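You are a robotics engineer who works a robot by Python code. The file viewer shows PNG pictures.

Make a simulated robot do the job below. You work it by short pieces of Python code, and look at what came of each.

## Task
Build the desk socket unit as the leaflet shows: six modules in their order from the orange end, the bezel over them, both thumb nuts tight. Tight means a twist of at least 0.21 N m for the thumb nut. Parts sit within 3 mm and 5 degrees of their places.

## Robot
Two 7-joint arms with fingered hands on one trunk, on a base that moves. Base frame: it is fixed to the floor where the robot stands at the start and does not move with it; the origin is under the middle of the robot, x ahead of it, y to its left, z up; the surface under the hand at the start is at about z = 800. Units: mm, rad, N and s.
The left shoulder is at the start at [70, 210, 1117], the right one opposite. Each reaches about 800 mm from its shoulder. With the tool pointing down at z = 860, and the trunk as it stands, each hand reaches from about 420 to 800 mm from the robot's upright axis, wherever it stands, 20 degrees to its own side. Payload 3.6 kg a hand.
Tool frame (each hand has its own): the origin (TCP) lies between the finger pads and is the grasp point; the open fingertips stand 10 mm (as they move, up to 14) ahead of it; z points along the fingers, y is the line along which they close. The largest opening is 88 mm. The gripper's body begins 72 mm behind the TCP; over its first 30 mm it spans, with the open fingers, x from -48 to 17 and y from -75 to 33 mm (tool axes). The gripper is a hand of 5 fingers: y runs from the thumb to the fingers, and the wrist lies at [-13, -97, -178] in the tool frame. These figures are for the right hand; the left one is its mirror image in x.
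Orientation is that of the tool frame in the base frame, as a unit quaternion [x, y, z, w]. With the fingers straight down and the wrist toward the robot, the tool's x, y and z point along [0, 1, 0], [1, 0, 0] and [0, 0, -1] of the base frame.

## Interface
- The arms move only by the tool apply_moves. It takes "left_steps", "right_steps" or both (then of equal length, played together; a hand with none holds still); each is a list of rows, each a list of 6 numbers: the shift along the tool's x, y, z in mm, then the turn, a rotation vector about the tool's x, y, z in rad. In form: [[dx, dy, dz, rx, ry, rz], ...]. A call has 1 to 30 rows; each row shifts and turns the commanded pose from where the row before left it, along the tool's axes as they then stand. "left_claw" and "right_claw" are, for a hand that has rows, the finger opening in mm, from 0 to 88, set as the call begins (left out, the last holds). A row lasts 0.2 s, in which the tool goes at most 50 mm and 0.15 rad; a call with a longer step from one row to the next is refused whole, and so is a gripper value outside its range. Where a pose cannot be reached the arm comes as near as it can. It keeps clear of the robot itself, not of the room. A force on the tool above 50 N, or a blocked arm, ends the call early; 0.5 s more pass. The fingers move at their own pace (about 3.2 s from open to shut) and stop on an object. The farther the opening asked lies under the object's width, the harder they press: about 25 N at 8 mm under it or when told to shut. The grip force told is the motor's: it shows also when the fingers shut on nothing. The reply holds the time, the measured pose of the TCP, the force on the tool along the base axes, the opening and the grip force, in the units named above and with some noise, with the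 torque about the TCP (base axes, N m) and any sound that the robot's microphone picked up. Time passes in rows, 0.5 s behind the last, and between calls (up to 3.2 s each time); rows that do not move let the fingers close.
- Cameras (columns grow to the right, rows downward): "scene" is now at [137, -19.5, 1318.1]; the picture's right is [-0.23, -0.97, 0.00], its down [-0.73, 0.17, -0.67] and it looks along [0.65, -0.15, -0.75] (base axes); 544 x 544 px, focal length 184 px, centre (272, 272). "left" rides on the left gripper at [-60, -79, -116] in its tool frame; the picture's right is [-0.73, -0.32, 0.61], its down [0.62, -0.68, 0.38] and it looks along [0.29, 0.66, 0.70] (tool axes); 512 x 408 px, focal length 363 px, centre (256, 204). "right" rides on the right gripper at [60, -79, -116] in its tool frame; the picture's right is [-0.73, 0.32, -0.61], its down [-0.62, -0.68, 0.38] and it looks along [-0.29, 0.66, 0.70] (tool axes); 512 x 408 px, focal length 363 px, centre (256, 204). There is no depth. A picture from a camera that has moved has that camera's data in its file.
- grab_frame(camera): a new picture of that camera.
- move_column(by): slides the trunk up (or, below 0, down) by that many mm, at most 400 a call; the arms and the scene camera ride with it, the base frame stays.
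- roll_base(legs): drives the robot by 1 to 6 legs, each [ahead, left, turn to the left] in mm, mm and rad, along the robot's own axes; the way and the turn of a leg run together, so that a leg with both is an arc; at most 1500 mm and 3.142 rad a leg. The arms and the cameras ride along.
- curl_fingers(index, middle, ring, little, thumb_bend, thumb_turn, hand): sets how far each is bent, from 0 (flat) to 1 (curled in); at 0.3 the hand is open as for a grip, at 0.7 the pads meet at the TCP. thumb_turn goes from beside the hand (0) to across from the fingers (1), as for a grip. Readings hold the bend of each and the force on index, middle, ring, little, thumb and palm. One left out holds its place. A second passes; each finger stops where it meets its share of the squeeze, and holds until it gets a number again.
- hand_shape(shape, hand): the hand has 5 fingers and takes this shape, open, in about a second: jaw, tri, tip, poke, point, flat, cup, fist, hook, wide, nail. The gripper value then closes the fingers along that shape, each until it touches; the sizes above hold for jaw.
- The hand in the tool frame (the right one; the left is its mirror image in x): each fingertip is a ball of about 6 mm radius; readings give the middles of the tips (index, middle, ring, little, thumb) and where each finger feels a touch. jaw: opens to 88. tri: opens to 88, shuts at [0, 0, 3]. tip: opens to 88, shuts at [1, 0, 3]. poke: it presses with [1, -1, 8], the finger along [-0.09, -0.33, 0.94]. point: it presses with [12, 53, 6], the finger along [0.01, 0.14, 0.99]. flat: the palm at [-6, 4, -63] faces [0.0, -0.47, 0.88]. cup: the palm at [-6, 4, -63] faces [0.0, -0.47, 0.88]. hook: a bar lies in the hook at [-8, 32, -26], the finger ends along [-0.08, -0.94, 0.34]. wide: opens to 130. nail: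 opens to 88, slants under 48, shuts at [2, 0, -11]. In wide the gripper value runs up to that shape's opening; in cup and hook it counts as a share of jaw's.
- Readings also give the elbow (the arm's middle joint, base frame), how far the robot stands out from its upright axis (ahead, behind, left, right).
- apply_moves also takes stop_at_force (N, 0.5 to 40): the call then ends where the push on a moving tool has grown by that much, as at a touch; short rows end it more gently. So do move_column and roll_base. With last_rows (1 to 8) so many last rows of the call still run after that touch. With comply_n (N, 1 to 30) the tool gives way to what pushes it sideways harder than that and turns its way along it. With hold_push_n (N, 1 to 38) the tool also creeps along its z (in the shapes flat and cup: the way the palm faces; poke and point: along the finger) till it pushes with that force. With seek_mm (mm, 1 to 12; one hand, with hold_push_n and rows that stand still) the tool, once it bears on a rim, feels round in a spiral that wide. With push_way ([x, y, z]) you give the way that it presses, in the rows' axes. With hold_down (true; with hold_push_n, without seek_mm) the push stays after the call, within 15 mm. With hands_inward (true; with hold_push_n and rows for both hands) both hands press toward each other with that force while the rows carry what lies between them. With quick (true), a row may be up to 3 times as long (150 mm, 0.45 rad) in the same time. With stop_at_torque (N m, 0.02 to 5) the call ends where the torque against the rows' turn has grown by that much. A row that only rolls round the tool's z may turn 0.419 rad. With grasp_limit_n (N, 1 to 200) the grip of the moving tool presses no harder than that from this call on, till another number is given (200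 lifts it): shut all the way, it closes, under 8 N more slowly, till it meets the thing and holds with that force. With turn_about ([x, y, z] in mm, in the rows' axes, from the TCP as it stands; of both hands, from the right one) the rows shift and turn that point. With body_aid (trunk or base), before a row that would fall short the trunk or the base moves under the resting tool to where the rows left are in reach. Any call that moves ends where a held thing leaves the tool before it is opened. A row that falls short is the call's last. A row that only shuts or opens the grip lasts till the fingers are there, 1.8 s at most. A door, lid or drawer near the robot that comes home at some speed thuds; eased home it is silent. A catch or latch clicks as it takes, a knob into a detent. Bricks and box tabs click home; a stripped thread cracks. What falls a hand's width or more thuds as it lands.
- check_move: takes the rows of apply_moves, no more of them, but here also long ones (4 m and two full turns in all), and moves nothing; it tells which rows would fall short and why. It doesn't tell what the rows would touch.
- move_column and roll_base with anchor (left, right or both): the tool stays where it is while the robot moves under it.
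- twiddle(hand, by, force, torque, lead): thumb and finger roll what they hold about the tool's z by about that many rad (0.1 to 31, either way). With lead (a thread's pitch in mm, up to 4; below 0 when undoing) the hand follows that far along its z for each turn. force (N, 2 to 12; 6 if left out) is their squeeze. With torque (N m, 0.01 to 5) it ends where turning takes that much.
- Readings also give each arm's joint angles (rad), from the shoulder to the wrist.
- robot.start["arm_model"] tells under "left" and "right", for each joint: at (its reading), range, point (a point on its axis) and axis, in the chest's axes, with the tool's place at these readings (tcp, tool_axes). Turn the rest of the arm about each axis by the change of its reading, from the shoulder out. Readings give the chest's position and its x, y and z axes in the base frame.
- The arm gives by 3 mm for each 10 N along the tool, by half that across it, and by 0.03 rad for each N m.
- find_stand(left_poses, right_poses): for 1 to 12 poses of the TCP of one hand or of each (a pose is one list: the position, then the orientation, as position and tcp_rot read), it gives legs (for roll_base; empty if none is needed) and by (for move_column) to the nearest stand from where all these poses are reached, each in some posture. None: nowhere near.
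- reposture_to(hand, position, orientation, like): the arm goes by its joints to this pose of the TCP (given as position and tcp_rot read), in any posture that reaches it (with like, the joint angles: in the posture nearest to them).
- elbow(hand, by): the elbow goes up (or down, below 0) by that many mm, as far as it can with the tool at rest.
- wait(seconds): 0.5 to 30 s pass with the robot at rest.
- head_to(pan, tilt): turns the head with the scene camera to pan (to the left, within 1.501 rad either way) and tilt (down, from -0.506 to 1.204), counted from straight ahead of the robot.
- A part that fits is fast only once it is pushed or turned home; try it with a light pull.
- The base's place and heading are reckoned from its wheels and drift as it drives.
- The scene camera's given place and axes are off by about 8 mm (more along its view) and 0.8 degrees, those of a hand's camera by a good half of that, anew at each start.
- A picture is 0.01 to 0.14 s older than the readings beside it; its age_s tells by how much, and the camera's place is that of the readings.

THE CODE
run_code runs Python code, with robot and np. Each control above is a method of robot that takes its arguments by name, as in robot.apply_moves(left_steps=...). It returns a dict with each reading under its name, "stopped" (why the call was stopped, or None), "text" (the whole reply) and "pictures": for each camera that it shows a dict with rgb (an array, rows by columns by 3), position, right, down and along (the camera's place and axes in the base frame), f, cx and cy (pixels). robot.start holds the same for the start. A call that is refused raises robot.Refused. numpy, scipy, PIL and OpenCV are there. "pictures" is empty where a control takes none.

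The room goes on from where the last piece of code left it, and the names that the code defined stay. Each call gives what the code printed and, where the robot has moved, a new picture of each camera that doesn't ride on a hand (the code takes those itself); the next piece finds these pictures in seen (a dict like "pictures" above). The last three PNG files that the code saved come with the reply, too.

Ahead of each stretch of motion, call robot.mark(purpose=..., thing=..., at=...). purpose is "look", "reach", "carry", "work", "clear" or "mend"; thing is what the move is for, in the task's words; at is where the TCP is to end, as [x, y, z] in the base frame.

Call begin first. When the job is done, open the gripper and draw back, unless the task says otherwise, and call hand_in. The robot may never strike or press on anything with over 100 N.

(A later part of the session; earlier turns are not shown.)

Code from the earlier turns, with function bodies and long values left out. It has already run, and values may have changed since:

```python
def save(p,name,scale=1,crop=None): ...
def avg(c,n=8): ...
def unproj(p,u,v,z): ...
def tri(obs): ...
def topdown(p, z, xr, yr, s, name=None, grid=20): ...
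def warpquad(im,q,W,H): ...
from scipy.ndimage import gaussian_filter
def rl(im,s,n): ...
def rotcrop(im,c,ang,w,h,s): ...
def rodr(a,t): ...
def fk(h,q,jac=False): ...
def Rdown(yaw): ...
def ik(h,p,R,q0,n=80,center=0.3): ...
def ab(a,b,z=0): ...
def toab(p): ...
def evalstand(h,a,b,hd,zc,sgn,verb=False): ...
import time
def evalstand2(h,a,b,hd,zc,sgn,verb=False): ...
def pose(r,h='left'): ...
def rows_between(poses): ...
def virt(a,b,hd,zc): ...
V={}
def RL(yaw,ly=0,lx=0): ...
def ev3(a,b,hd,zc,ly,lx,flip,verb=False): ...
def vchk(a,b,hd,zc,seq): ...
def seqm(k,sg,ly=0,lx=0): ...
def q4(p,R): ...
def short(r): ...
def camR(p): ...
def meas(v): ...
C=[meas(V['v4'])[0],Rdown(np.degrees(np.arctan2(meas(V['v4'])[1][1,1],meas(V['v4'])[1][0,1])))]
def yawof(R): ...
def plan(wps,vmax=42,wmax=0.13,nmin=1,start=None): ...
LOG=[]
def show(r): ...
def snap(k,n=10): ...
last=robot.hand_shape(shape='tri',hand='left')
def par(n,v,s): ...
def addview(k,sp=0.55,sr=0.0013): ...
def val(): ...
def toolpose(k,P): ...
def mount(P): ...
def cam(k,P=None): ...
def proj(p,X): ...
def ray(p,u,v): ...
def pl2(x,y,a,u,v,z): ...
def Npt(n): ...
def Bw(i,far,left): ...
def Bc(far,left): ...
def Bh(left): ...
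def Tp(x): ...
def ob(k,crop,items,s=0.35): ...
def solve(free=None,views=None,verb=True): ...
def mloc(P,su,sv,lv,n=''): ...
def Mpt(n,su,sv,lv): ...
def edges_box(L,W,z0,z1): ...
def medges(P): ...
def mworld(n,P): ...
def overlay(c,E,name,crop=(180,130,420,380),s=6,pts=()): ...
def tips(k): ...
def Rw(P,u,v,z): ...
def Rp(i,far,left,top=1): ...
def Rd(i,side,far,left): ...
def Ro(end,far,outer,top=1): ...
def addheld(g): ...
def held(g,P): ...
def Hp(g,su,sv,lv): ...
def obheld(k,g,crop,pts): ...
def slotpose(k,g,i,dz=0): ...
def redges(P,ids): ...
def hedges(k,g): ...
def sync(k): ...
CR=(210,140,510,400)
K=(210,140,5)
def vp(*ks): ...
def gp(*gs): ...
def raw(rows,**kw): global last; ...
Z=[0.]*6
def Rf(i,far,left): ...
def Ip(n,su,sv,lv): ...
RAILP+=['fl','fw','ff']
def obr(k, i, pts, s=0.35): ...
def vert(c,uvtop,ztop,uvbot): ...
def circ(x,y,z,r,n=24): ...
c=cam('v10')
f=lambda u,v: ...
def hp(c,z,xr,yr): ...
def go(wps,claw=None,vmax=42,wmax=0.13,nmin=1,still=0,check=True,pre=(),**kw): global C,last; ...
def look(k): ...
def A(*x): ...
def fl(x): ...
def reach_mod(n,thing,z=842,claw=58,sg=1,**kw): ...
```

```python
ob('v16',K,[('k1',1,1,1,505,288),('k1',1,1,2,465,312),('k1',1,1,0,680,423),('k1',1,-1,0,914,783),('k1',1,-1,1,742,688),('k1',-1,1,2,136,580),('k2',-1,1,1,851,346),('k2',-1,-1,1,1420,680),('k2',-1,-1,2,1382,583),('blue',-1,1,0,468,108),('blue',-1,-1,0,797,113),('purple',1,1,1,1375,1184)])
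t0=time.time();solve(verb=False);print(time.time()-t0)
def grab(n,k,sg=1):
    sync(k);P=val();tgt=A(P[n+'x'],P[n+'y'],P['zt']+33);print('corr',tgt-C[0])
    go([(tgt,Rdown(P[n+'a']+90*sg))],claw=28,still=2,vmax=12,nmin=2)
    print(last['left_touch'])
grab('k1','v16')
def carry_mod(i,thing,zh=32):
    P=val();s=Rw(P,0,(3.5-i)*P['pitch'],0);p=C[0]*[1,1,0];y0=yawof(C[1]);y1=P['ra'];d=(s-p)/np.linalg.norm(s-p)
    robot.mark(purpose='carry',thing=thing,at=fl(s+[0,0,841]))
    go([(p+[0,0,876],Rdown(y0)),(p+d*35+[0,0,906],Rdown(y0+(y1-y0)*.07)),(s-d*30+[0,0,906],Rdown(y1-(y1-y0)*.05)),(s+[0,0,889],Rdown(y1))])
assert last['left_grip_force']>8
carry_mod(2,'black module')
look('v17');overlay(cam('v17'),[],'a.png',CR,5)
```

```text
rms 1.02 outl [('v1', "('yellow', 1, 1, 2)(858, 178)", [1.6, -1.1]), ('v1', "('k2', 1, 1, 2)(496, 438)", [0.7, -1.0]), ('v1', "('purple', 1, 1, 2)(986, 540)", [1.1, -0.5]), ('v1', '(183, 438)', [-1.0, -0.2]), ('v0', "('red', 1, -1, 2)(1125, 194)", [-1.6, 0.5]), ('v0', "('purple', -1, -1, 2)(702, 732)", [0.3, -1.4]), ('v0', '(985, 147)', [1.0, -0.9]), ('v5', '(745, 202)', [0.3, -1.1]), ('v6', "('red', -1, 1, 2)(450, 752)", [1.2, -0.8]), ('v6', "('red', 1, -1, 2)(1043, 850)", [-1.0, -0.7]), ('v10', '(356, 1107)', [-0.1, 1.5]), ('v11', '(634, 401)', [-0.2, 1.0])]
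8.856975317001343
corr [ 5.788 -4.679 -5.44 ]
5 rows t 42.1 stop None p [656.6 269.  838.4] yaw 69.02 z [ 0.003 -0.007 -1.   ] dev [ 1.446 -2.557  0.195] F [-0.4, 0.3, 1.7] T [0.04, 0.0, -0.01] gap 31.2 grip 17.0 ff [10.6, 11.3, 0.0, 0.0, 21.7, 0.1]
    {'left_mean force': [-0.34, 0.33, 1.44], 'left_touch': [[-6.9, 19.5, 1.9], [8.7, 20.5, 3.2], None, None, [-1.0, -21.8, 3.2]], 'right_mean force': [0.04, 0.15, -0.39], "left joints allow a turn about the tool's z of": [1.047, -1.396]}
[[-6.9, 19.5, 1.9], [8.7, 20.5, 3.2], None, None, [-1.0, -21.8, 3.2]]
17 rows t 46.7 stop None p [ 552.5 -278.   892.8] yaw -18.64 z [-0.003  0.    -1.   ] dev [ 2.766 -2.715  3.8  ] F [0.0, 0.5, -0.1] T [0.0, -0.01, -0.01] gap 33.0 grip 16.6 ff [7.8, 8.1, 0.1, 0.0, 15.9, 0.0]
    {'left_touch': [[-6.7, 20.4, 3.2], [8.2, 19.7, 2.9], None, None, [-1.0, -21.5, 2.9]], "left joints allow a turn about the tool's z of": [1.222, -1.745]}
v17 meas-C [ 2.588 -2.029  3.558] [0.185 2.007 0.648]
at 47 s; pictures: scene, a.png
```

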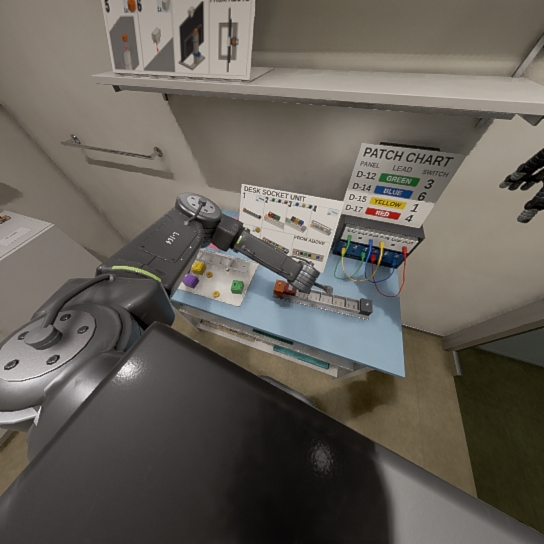

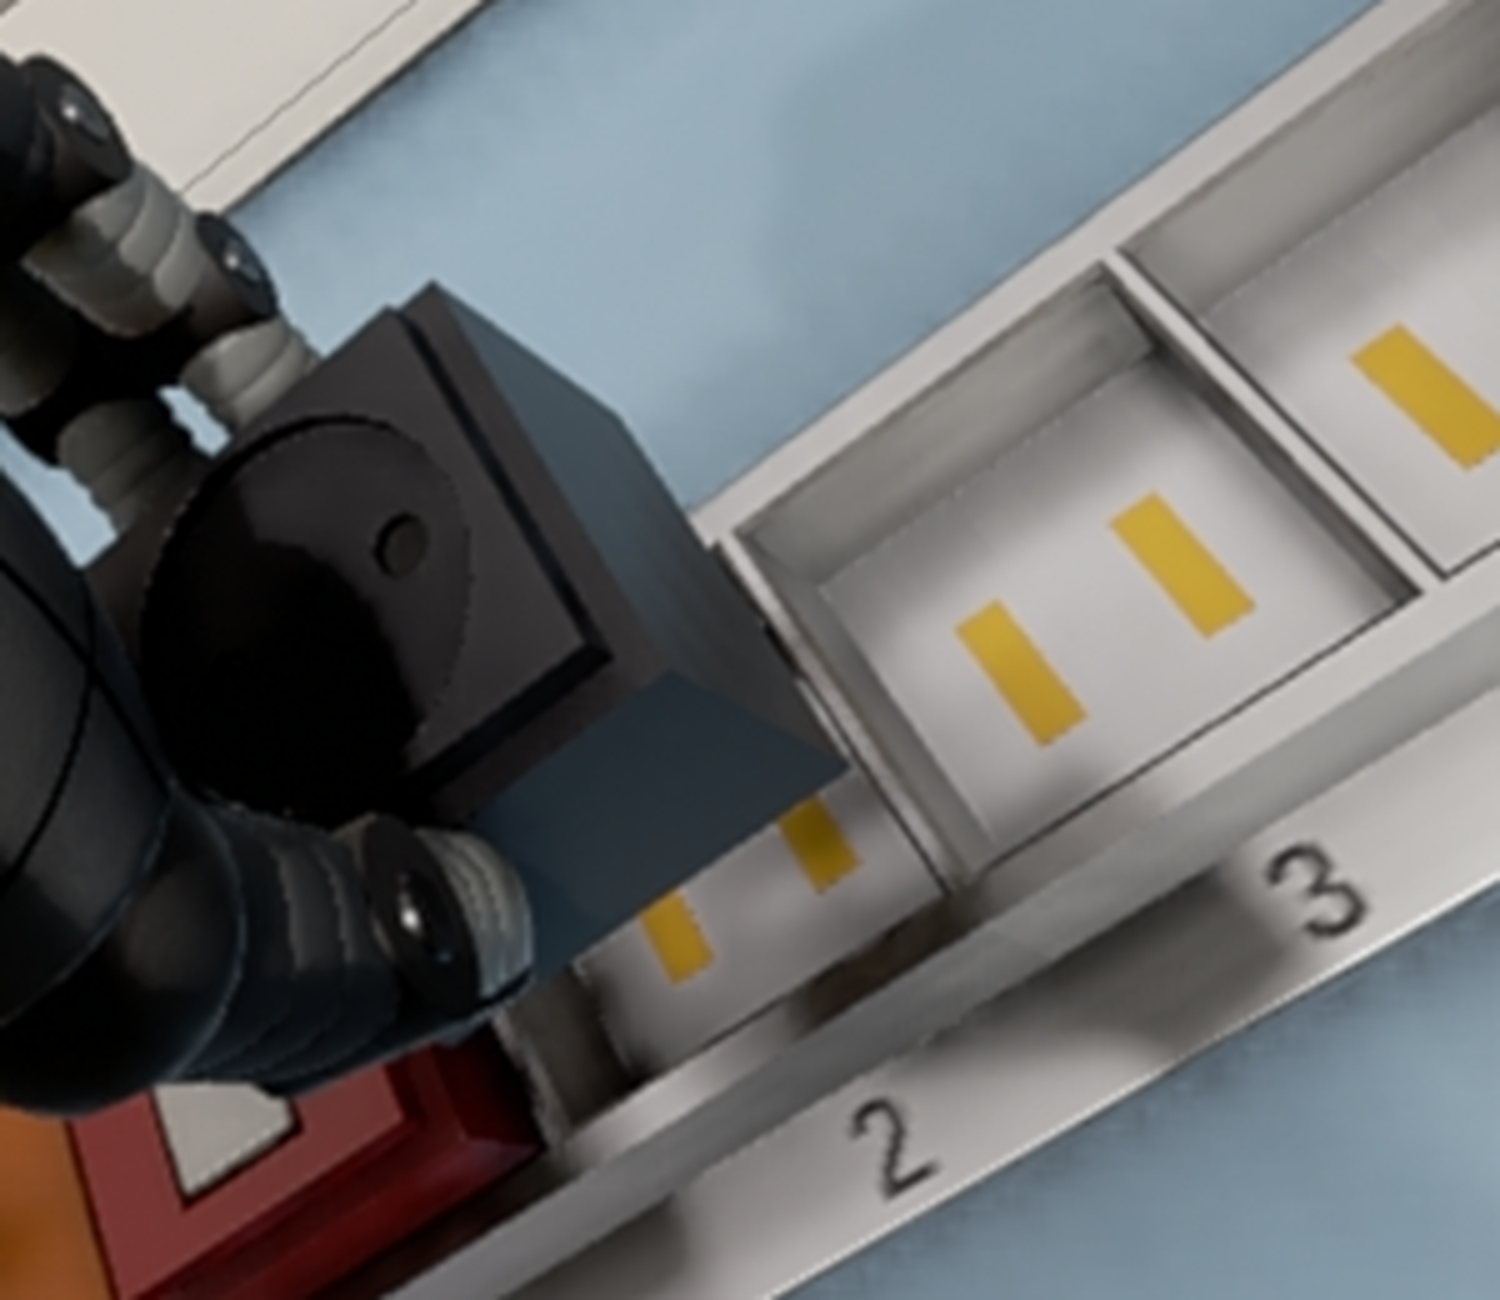

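```python
def obp(k,i,pts,s=0.4):
    # bay i: far-left, far-right, near-right ; bay i+1 far-left, near-left
    fs=[Rp(i,1,1),Rp(i,1,-1),Rp(i,-1,-1),Rp(i+1,1,1),Rp(i+1,-1,1)]
    ob(k,K,[(f,*p) for f,p in zip(fs,pts) if p],s)
obr('v17',3,[(953,628),(998,598),(1089,718),(1043,748),(1107,522),(1154,491),(1258,607),(1208,640)])
obr('v17',4,[(1349,357),(1399,322),None,(1468,471)])
obr('v17',2,[None,None,(716,961),(674,986),None,None,(861,867),(817,895)])
obp('v17',3,[(737,530),(1101,260),(1424,594),(1119,248),(1444,582)])
obheld('v17','g2',K,[(388,306),(433,280),(617,413),(847,767),(670,670),(584,640)])
def insert(k,g,i):
    solve(RAILP+vp(k)+gp(g),verb=False,views=[v for v in V if v>='v10' and v not in('v5','v6','v7','v16') or v=='v9'])
    pt,Rt=slotpose(k,g,i,dz=2);sync(k)
    go([(pt+[0,0,42],Rt),(pt+[0,0,20],Rt),(pt+[0,0,-3],Rt)],vmax=5,stop_at_force=5)
    print('height above seat',last['left_position'][2]-pt[2]);return pt
pt=insert('v17','g2',2)
look('v18');overlay(cam('v18'),[],'a.png',CR,5)
```

```text
rms 0.77 outl [('v10', '(356, 1107)', [-0.1, 1.5]), ('v11', '(634, 401)', [-0.2, 1.0])]
held [-3.838 -0.352 34.207] [-0.106 -0.437 -0.381] target [ 551.303 -272.041  843.035] yaw -19.160991052930733 [ 0.001  0.008 -1.   ] now [ 552.43  -277.788  892.471] -18.738940766943827 [-0.002  0.    -1.   ]
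13 rows t 49.9 stop stopped in row 13 (left hand): the force on the tool changed by as much as was asked; the commanded pose now lies on the row's line, as far along as the tool got p [ 552.1 -272.3  842.9] yaw -19.06 z [ 0.004  0.001 -1.   ] dev [ 0.797 -0.259  2.865] F [-0.5, -1.1, 0.5] T [0.0, 0.05, -0.04] gap 33.3 grip 16.8 ff [7.7, 8.5, 0.0, 0.0, 16.0, 0.0]
    {'left_touch': [[-6.9, 20.3, 3.0], [7.6, 20.0, 2.5], None, None, [-1.6, -22.5, 2.8]], "left joints allow a turn about the tool's z of": [2.967, -1.92], 'stopped in row 13 (left hand)': "the force on the tool changed by as much as was asked; the commanded pose now lies on the row's line, as far along as the tool got"}
height above seat -0.1348439216172892
v18 meas-C [-0.07   0.255  2.458] [-6.504 -5.     0.107]
at 50 s; pictures: scene, a.png
```

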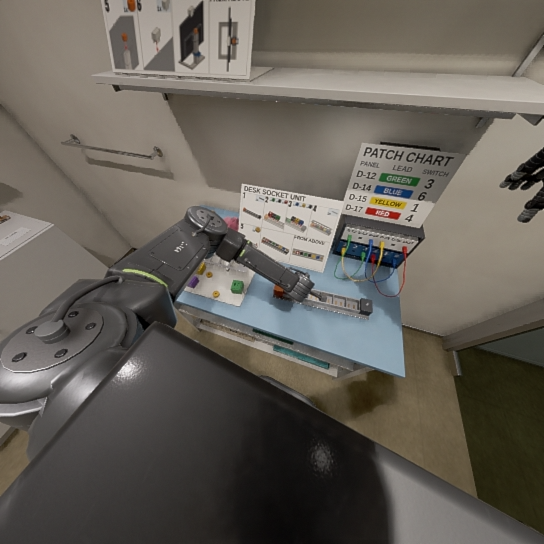

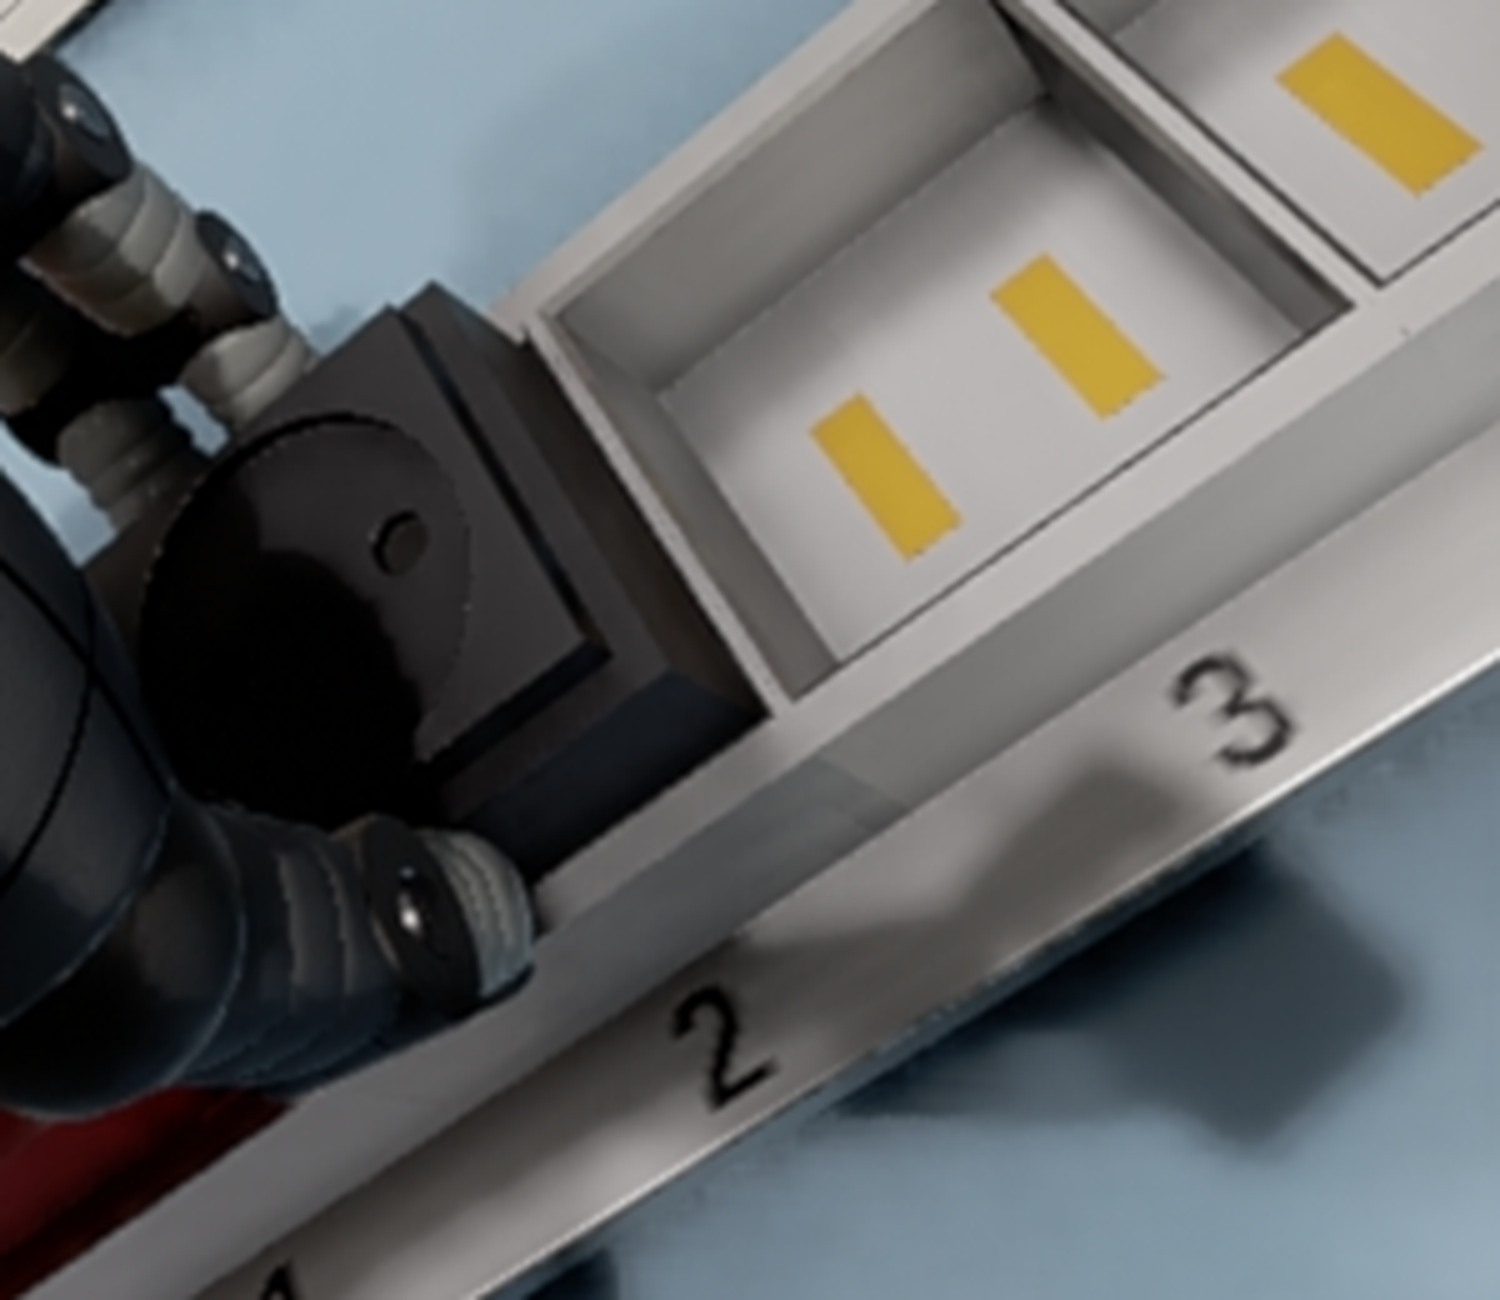

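```python
obr('v18',3,[(807,431),(860,391),(964,523),(909,564),(988,293),(1045,251),(1167,378),(1107,421)])
obr('v18',4,[(1274,77),(1337,30),(1485,147),(1418,197)])
obp('v18',3,[(538,308),None,(1358,306),None,(1382,289)])
solve(vp('v18'),['v18'],verb=False)
def syncp(k):
    c=cam(k);C[0]=c['tp'].copy()
    # keep the commanded tilt near the measured one at the rail, where the arm tracks best
    C[1]=c['tR'].copy()
def release(thing,claw=58):
    robot.mark(purpose='clear',thing=thing,at=fl(C[0]))
    raw([Z],left_claw=claw)
sync('v18');release('black module')
reach_mod('green','green module',z=841)
look('v19');overlay(cam('v19'),mworld('green',val()),'a.png',CR,5,pts=tips('v19'))
```

```text
rms 0.66 outl []
t 51.5 stop None p [ 552.  -272.1  842.8] yaw -19.06 z [ 0.004  0.001 -1.   ] dev [ 0.178 -0.216  0.25 ] F [0.2, 0.1, 0.0] T [0.02, -0.02, 0.0] gap 60.2 grip 0.0 ff [0.1, 0.0, 0.0, 0.0, 0.1, 0.1]
    {'left_mean force': [0.03, -0.17, 0.28], 'right_mean force': [0.1, 0.08, 0.02], "left joints allow a turn about the tool's z of": [2.967, -1.92]}
17 rows t 56.1 stop None p [592.7 -12.8 841.4] yaw 78.64 z [-0.002  0.    -1.   ] dev [-2.967 -0.425  0.4  ] F [-0.5, 0.6, -0.2] T [0.0, 0.01, 0.01] gap 60.2 grip 0.1 ff [0.0, 0.1, 0.0, 0.0, 0.1, 0.0]
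    {"left joints allow a turn about the tool's z of": [6.283, 0.0]}
v19 meas-C [-3.364  0.867  0.144] [ 0.865  2.545 -1.934]
at 56 s; pictures: scene, a.png
```

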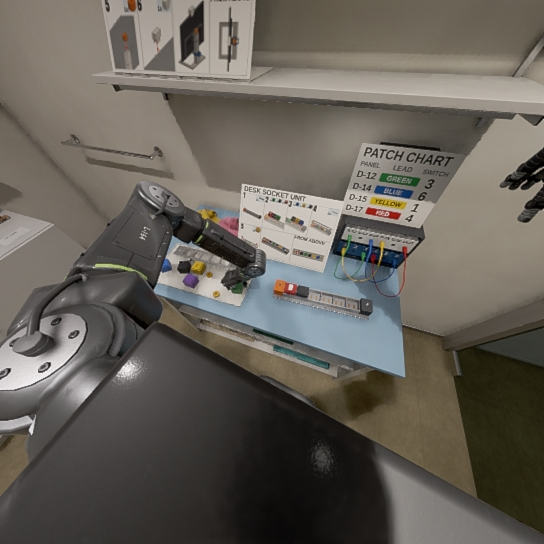

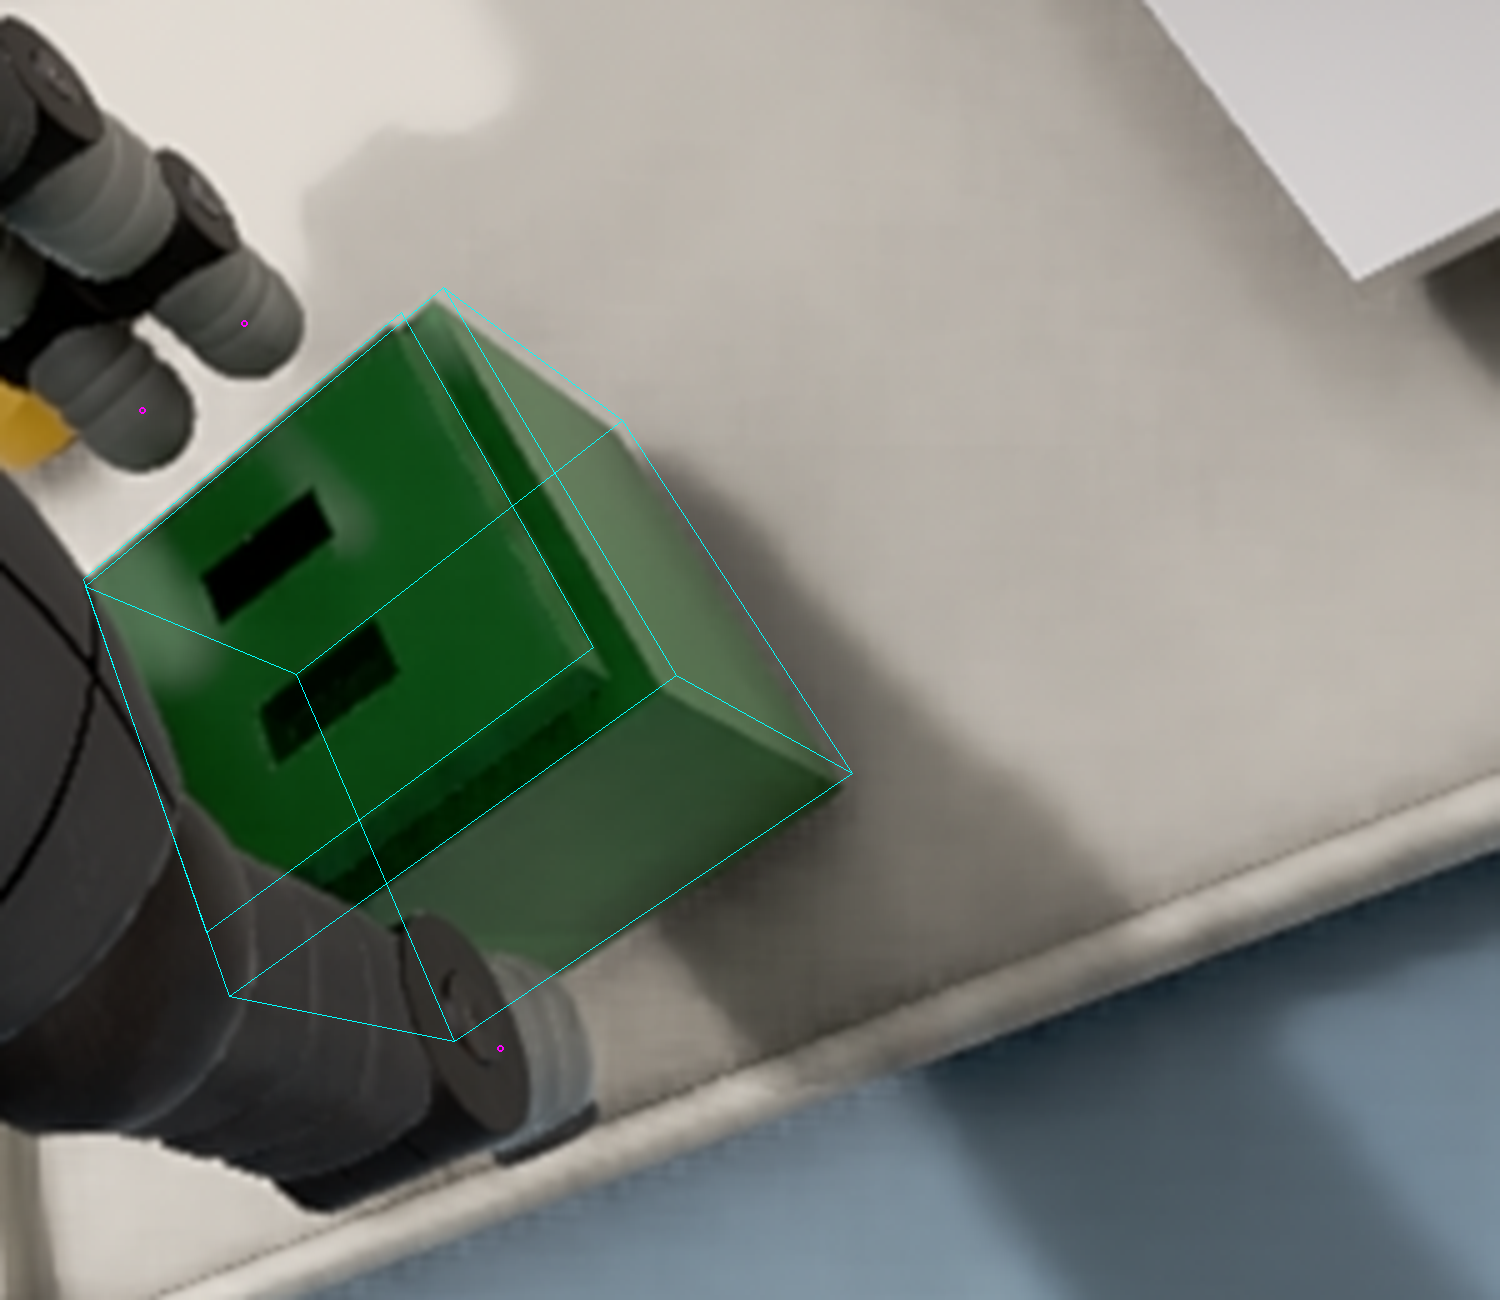

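```python
ob('v19',K,[('green',1,1,1,434,296),('green',1,1,2,392,322),('green',1,1,0,612,430),('green',1,-1,0,842,791),('green',1,-1,1,664,690),('green',1,-1,2,582,663),(Bc(-1,-1),1355,283)])
solve(verb=False)
def grab(n,k,sg=1):
    c=cam(k);C[0]=c['tp'].copy();P=val();tgt=A(P[n+'x'],P[n+'y'],P['zt']+32.7);print('corr',tgt-C[0])
    dy=P[n+'a']+90*sg-yawof(c['tR'])
    go([(tgt,rodr([0,0,1],np.radians(dy))@C[1])],claw=28,still=2)
grab('green','v19')
def carry_mod(i,thing,off=(-2.5,3,0),z=886,**kw):
    P=val();s=Rw(P,0,(3.5-i)*P['pitch'],0)+off;p=C[0]*[1,1,0];y0=yawof(C[1]);y1=P['ra'];d=(s-p)/np.linalg.norm(s-p)
    robot.mark(purpose='carry',thing=thing,at=fl(s-off+[0,0,841]))
    go([(p+[0,0,876],Rdown(y0)),(p+d*35+[0,0,906],Rdown(y0+(y1-y0)*.07)),(s-d*30+[0,0,906],Rdown(y1-(y1-y0)*.05)),(s+[0,0,z],Rdown(y1))],**kw)
assert last['left_grip_force']>8
carry_mod(3,'green module')
look('v20');overlay(cam('v20'),[],'a.png',CR,5)
```

```text
rms 0.98 outl [('v1', "('yellow', 1, 1, 2)(858, 178)", [1.7, -1.1]), ('v1', "('k2', 1, 1, 2)(496, 438)", [0.7, -1.0]), ('v1', "('purple', 1, 1, 2)(986, 540)", [1.1, -0.5]), ('v1', '(183, 438)', [-1.0, -0.2]), ('v0', "('red', 1, -1, 2)(1125, 194)", [-1.7, 0.6]), ('v0', "('purple', -1, -1, 2)(702, 732)", [0.4, -1.4]), ('v5', '(745, 202)', [0.2, -1.1]), ('v6', "('red', -1, 1, 2)(450, 752)", [1.2, -0.8]), ('v10', '(356, 1107)', [-0.0, 1.4])]
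corr [ 2.157 -1.477 -2.399]
3 rows t 57.2 stop None p [597.2 -14.4 838.6] yaw 78.64 z [-0.002  0.    -1.   ] dev [ 1.855 -1.718  0.193] F [-0.6, -0.6, -0.2] T [0.04, -0.02, -0.02] gap 34.0 grip 24.0 ff [11.2, 10.8, 0.0, 0.1, 22.2, 0.1]
    {'left_mean force': [0.15, 0.06, -0.23], 'left_touch': [[-7.2, 20.5, 2.9], [7.8, 18.8, 3.3], None, None, [-0.2, -23.3, 2.5]], 'right_mean force': [0.35, -0.09, 0.0], "left joints allow a turn about the tool's z of": [6.283, 0.0]}
17 rows t 61.8 stop None p [ 533.2 -320.3  888.8] yaw -18.71 z [-0.003 -0.002 -1.   ] dev [ 2.232 -1.672  2.8  ] F [0.4, -0.3, -0.8] T [0.04, 0.0, 0.01] gap 32.5 grip 13.9 ff [6.5, 8.0, 0.0, 0.0, 14.5, 0.0]
    {'left_touch': [[-7.1, 19.2, 2.4], [7.4, 18.2, 3.8], None, None, [0.1, -23.3, 2.3]], "left joints allow a turn about the tool's z of": [2.793, -1.571]}
v20 meas-C [ 2.531 -0.536  2.736] [-1.127  3.098  2.613]
at 62 s; pictures: scene, a.png
```

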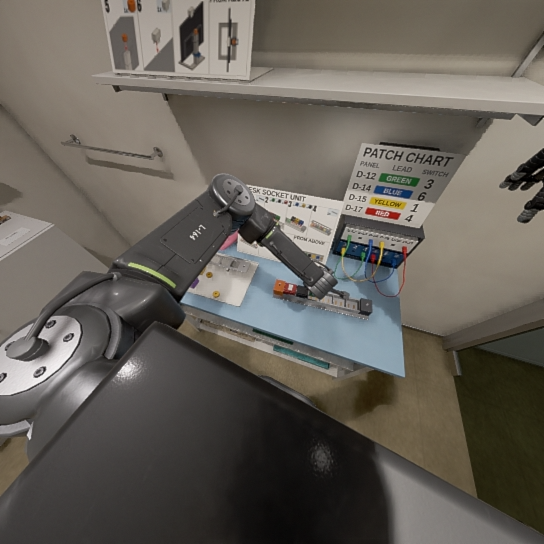

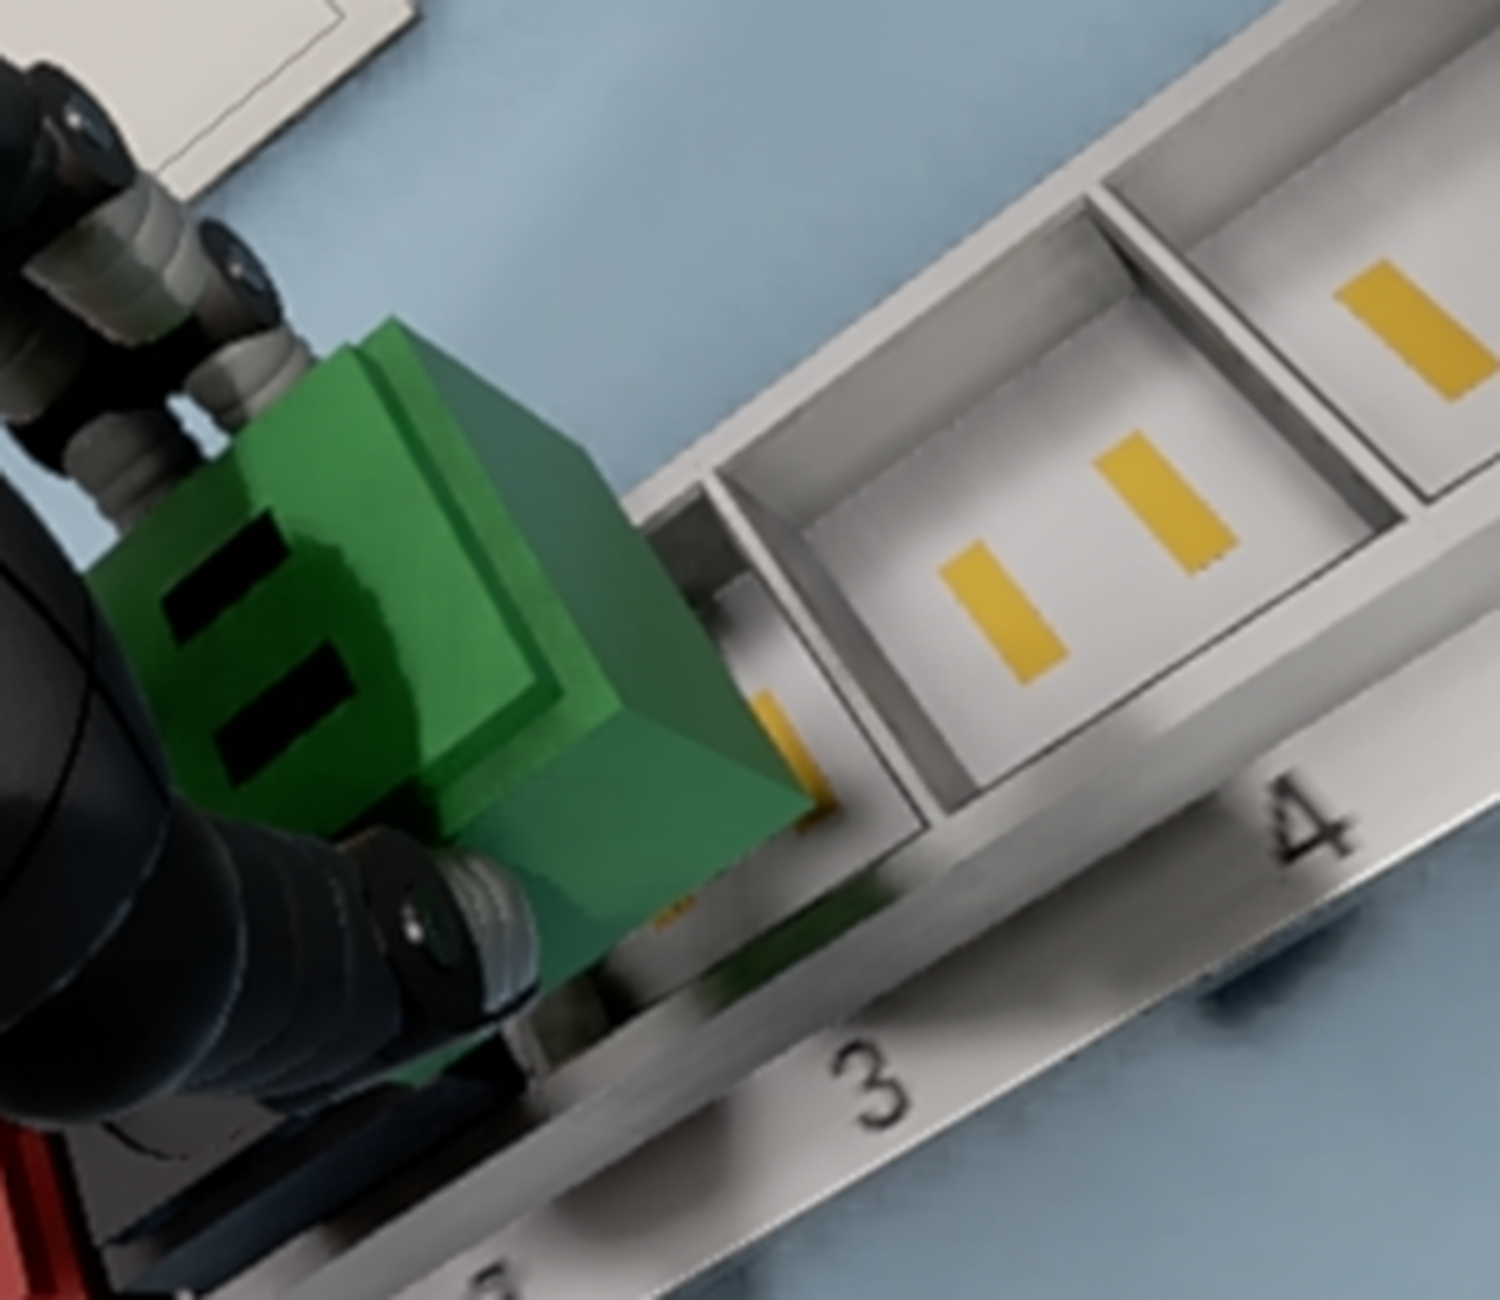

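```python
obr('v20',4,[(935,569),(981,538),(1072,655),(1024,688),(1089,461),(1137,428),(1242,543),(1191,577)])
obr('v20',5,[(1331,293),(1383,257),None,(1451,404)])
obp('v20',4,[(715,468),(1083,194),(1408,521),(1101,181),(1428,507)])
ob('v20',K,[(Rp(3,1,-1),699,480),(Rp(3,-1,-1),931,827),(Rp(4,-1,1),950,815)])
obheld('v20','g3',K,[(346,342),(392,314),(583,447),(816,806),(619,710),(535,682)])
RV=['v9','v10','v11','v12','v13','v14','v17','v18']
def insert(k,g,i):
    RV.append(k)
    solve(RAILP+vp(k)+gp(g),verb=False,views=RV+['v3','v4'])
    pt,Rt=slotpose(k,g,i,dz=2);sync(k)
    go([(pt+[0,0,40],Rt),(pt+[0,0,20],Rt),(pt+[0,0,-3],Rt)],vmax=5,stop_at_force=5)
    print('height above seat',last['left_position'][2]-pt[2]);return pt
pt=insert('v20','g3',3)
look('v21');overlay(cam('v21'),[],'a.png',CR,5)
```

```text
rms 0.74 outl [('v10', '(356, 1107)', [-0.0, 1.4])]
held [-0.082 -2.883 31.935] [ 0.728 -0.842 -0.869] target [ 535.683 -322.836  841.036] yaw -19.73727511762625 [ 0.017  0.01  -1.   ] now [ 533.089 -319.828  887.646] -18.714027366702908 [-0.004 -0.001 -1.   ]
13 rows t 65.0 stop stopped in row 13 (left hand): the force on the tool changed by as much as was asked; the commanded pose now lies on the row's line, as far along as the tool got p [ 535.2 -323.6  842.8] yaw -19.80 z [ 0.021  0.012 -1.   ] dev [-0.483 -0.764  4.764] F [-0.8, -0.3, 0.6] T [0.01, 0.07, -0.01] gap 33.2 grip 16.2 ff [7.4, 8.5, 0.0, 0.1, 16.6, 0.1]
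    {'left_touch': [[-7.5, 17.4, 3.4], [7.5, 18.3, 2.7], None, None, [-0.8, -24.2, 2.9]], "left joints allow a turn about the tool's z of": [2.618, -1.396], 'stopped in row 13 (left hand)': "the force on the tool changed by as much as was asked; the commanded pose now lies on the row's line, as far along as the tool got"}
height above seat 1.7635385463535158
v21 meas-C [-0.447  0.074  3.96 ] [ 2.733 -4.065 -1.78 ]
at 65 s; pictures: scene, a.png
```

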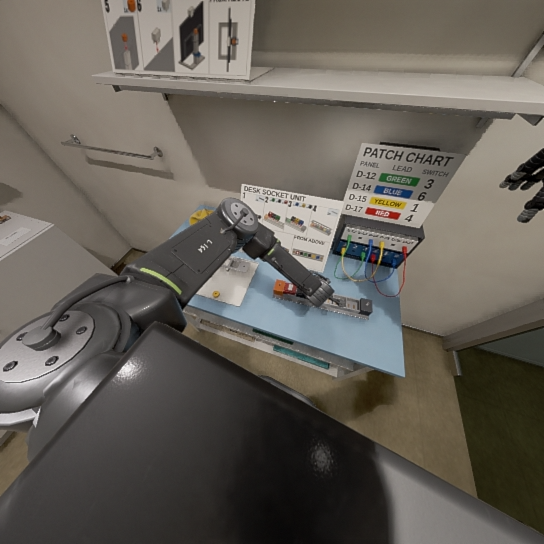

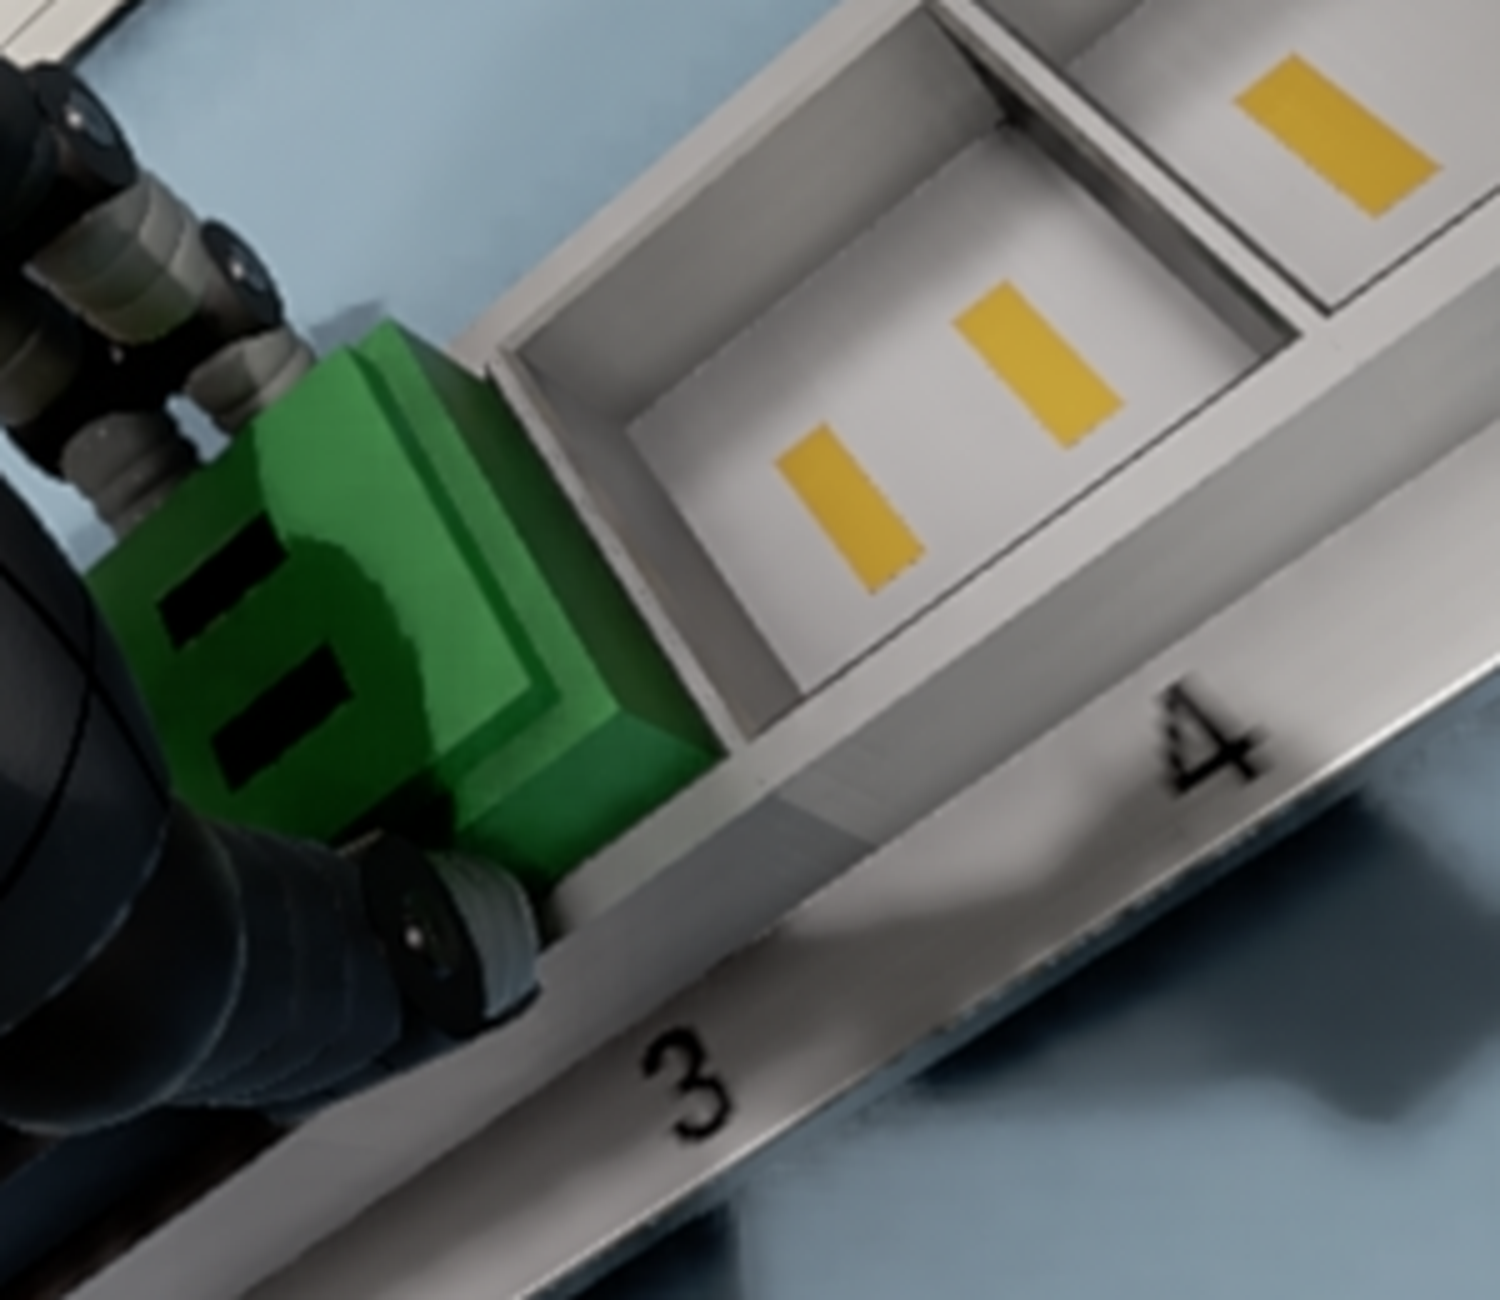

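```python
obr('v21',4,[(771,460),(824,421),(928,552),(872,596),(949,321),(1005,278),(1127,404),(1068,451)])
obr('v21',5,[(1231,100),(1293,52),(1443,168),(1376,220)])
obp('v21',4,[(498,348),None,(1305,336),None,(1329,318)])
solve(vp('v21'),['v21'],verb=False);RV.append('v21')
def reach_mod(n,thing,z=842,claw=58,sg=1,off=(4,-3,-1),**kw):
    P=val();m=A(P[n+'x'],P[n+'y'],0)+off;y1=P[n+'a']+90*sg;p=C[0]*[1,1,0];y0=yawof(C[1]);d=(m-p)/np.linalg.norm(m-p)
    robot.mark(purpose='reach',thing=thing,at=fl(m-off+[0,0,838]))
    w=[(p+[0,0,864],Rdown(y0)),(p+d*35+[0,0,892],Rdown(y0+(y1-y0)*.07)),(m-d*35+[0,0,890],Rdown(y1-(y1-y0)*.06)),(m+[0,0,866],Rdown(y1)),(m+[0,0,z],Rdown(y1))]
    go(w,claw=claw,**kw)
sync('v21');release('green module',54)
reach_mod('k2','black module',z=857,claw=54)
look('v22');overlay(cam('v22'),mworld('k2',val()),'a.png',CR,5,pts=tips('v22'))
```

```text
rms 0.68 outl []
t 66.6 stop None p [ 536.3 -321.7  841. ] yaw -19.96 z [ 0.021  0.012 -1.   ] dev [ 0.565  1.265 -0.315] F [0.1, 0.0, -0.1] T [0.01, -0.02, 0.0] gap 54.3 grip 0.0 ff [0.0, 0.0, 0.0, 0.1, 0.0, 0.0]
    {'left_mean force': [-0.02, -0.5, 0.44], 'right_mean force': [0.09, -0.23, -0.09], "left joints allow a turn about the tool's z of": [2.618, -1.396]}
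18 rows t 71.5 stop None p [716.6 227.6 856.4] yaw 88.05 z [-0.004 -0.002 -1.   ] dev [-2.343  0.492  0.4  ] F [0.3, -0.7, -0.2] T [-0.02, 0.0, 0.0] gap 54.8 grip 0.1 ff [0.0, 0.0, 0.0, 0.0, 0.0, 0.1]
    {"left joints allow a turn about the tool's z of": [2.793, -0.698]}
v22 meas-C [-3.488  0.364  0.458] [-1.09   3.535  1.72 ]
at 71 s; pictures: scene, a.png
```

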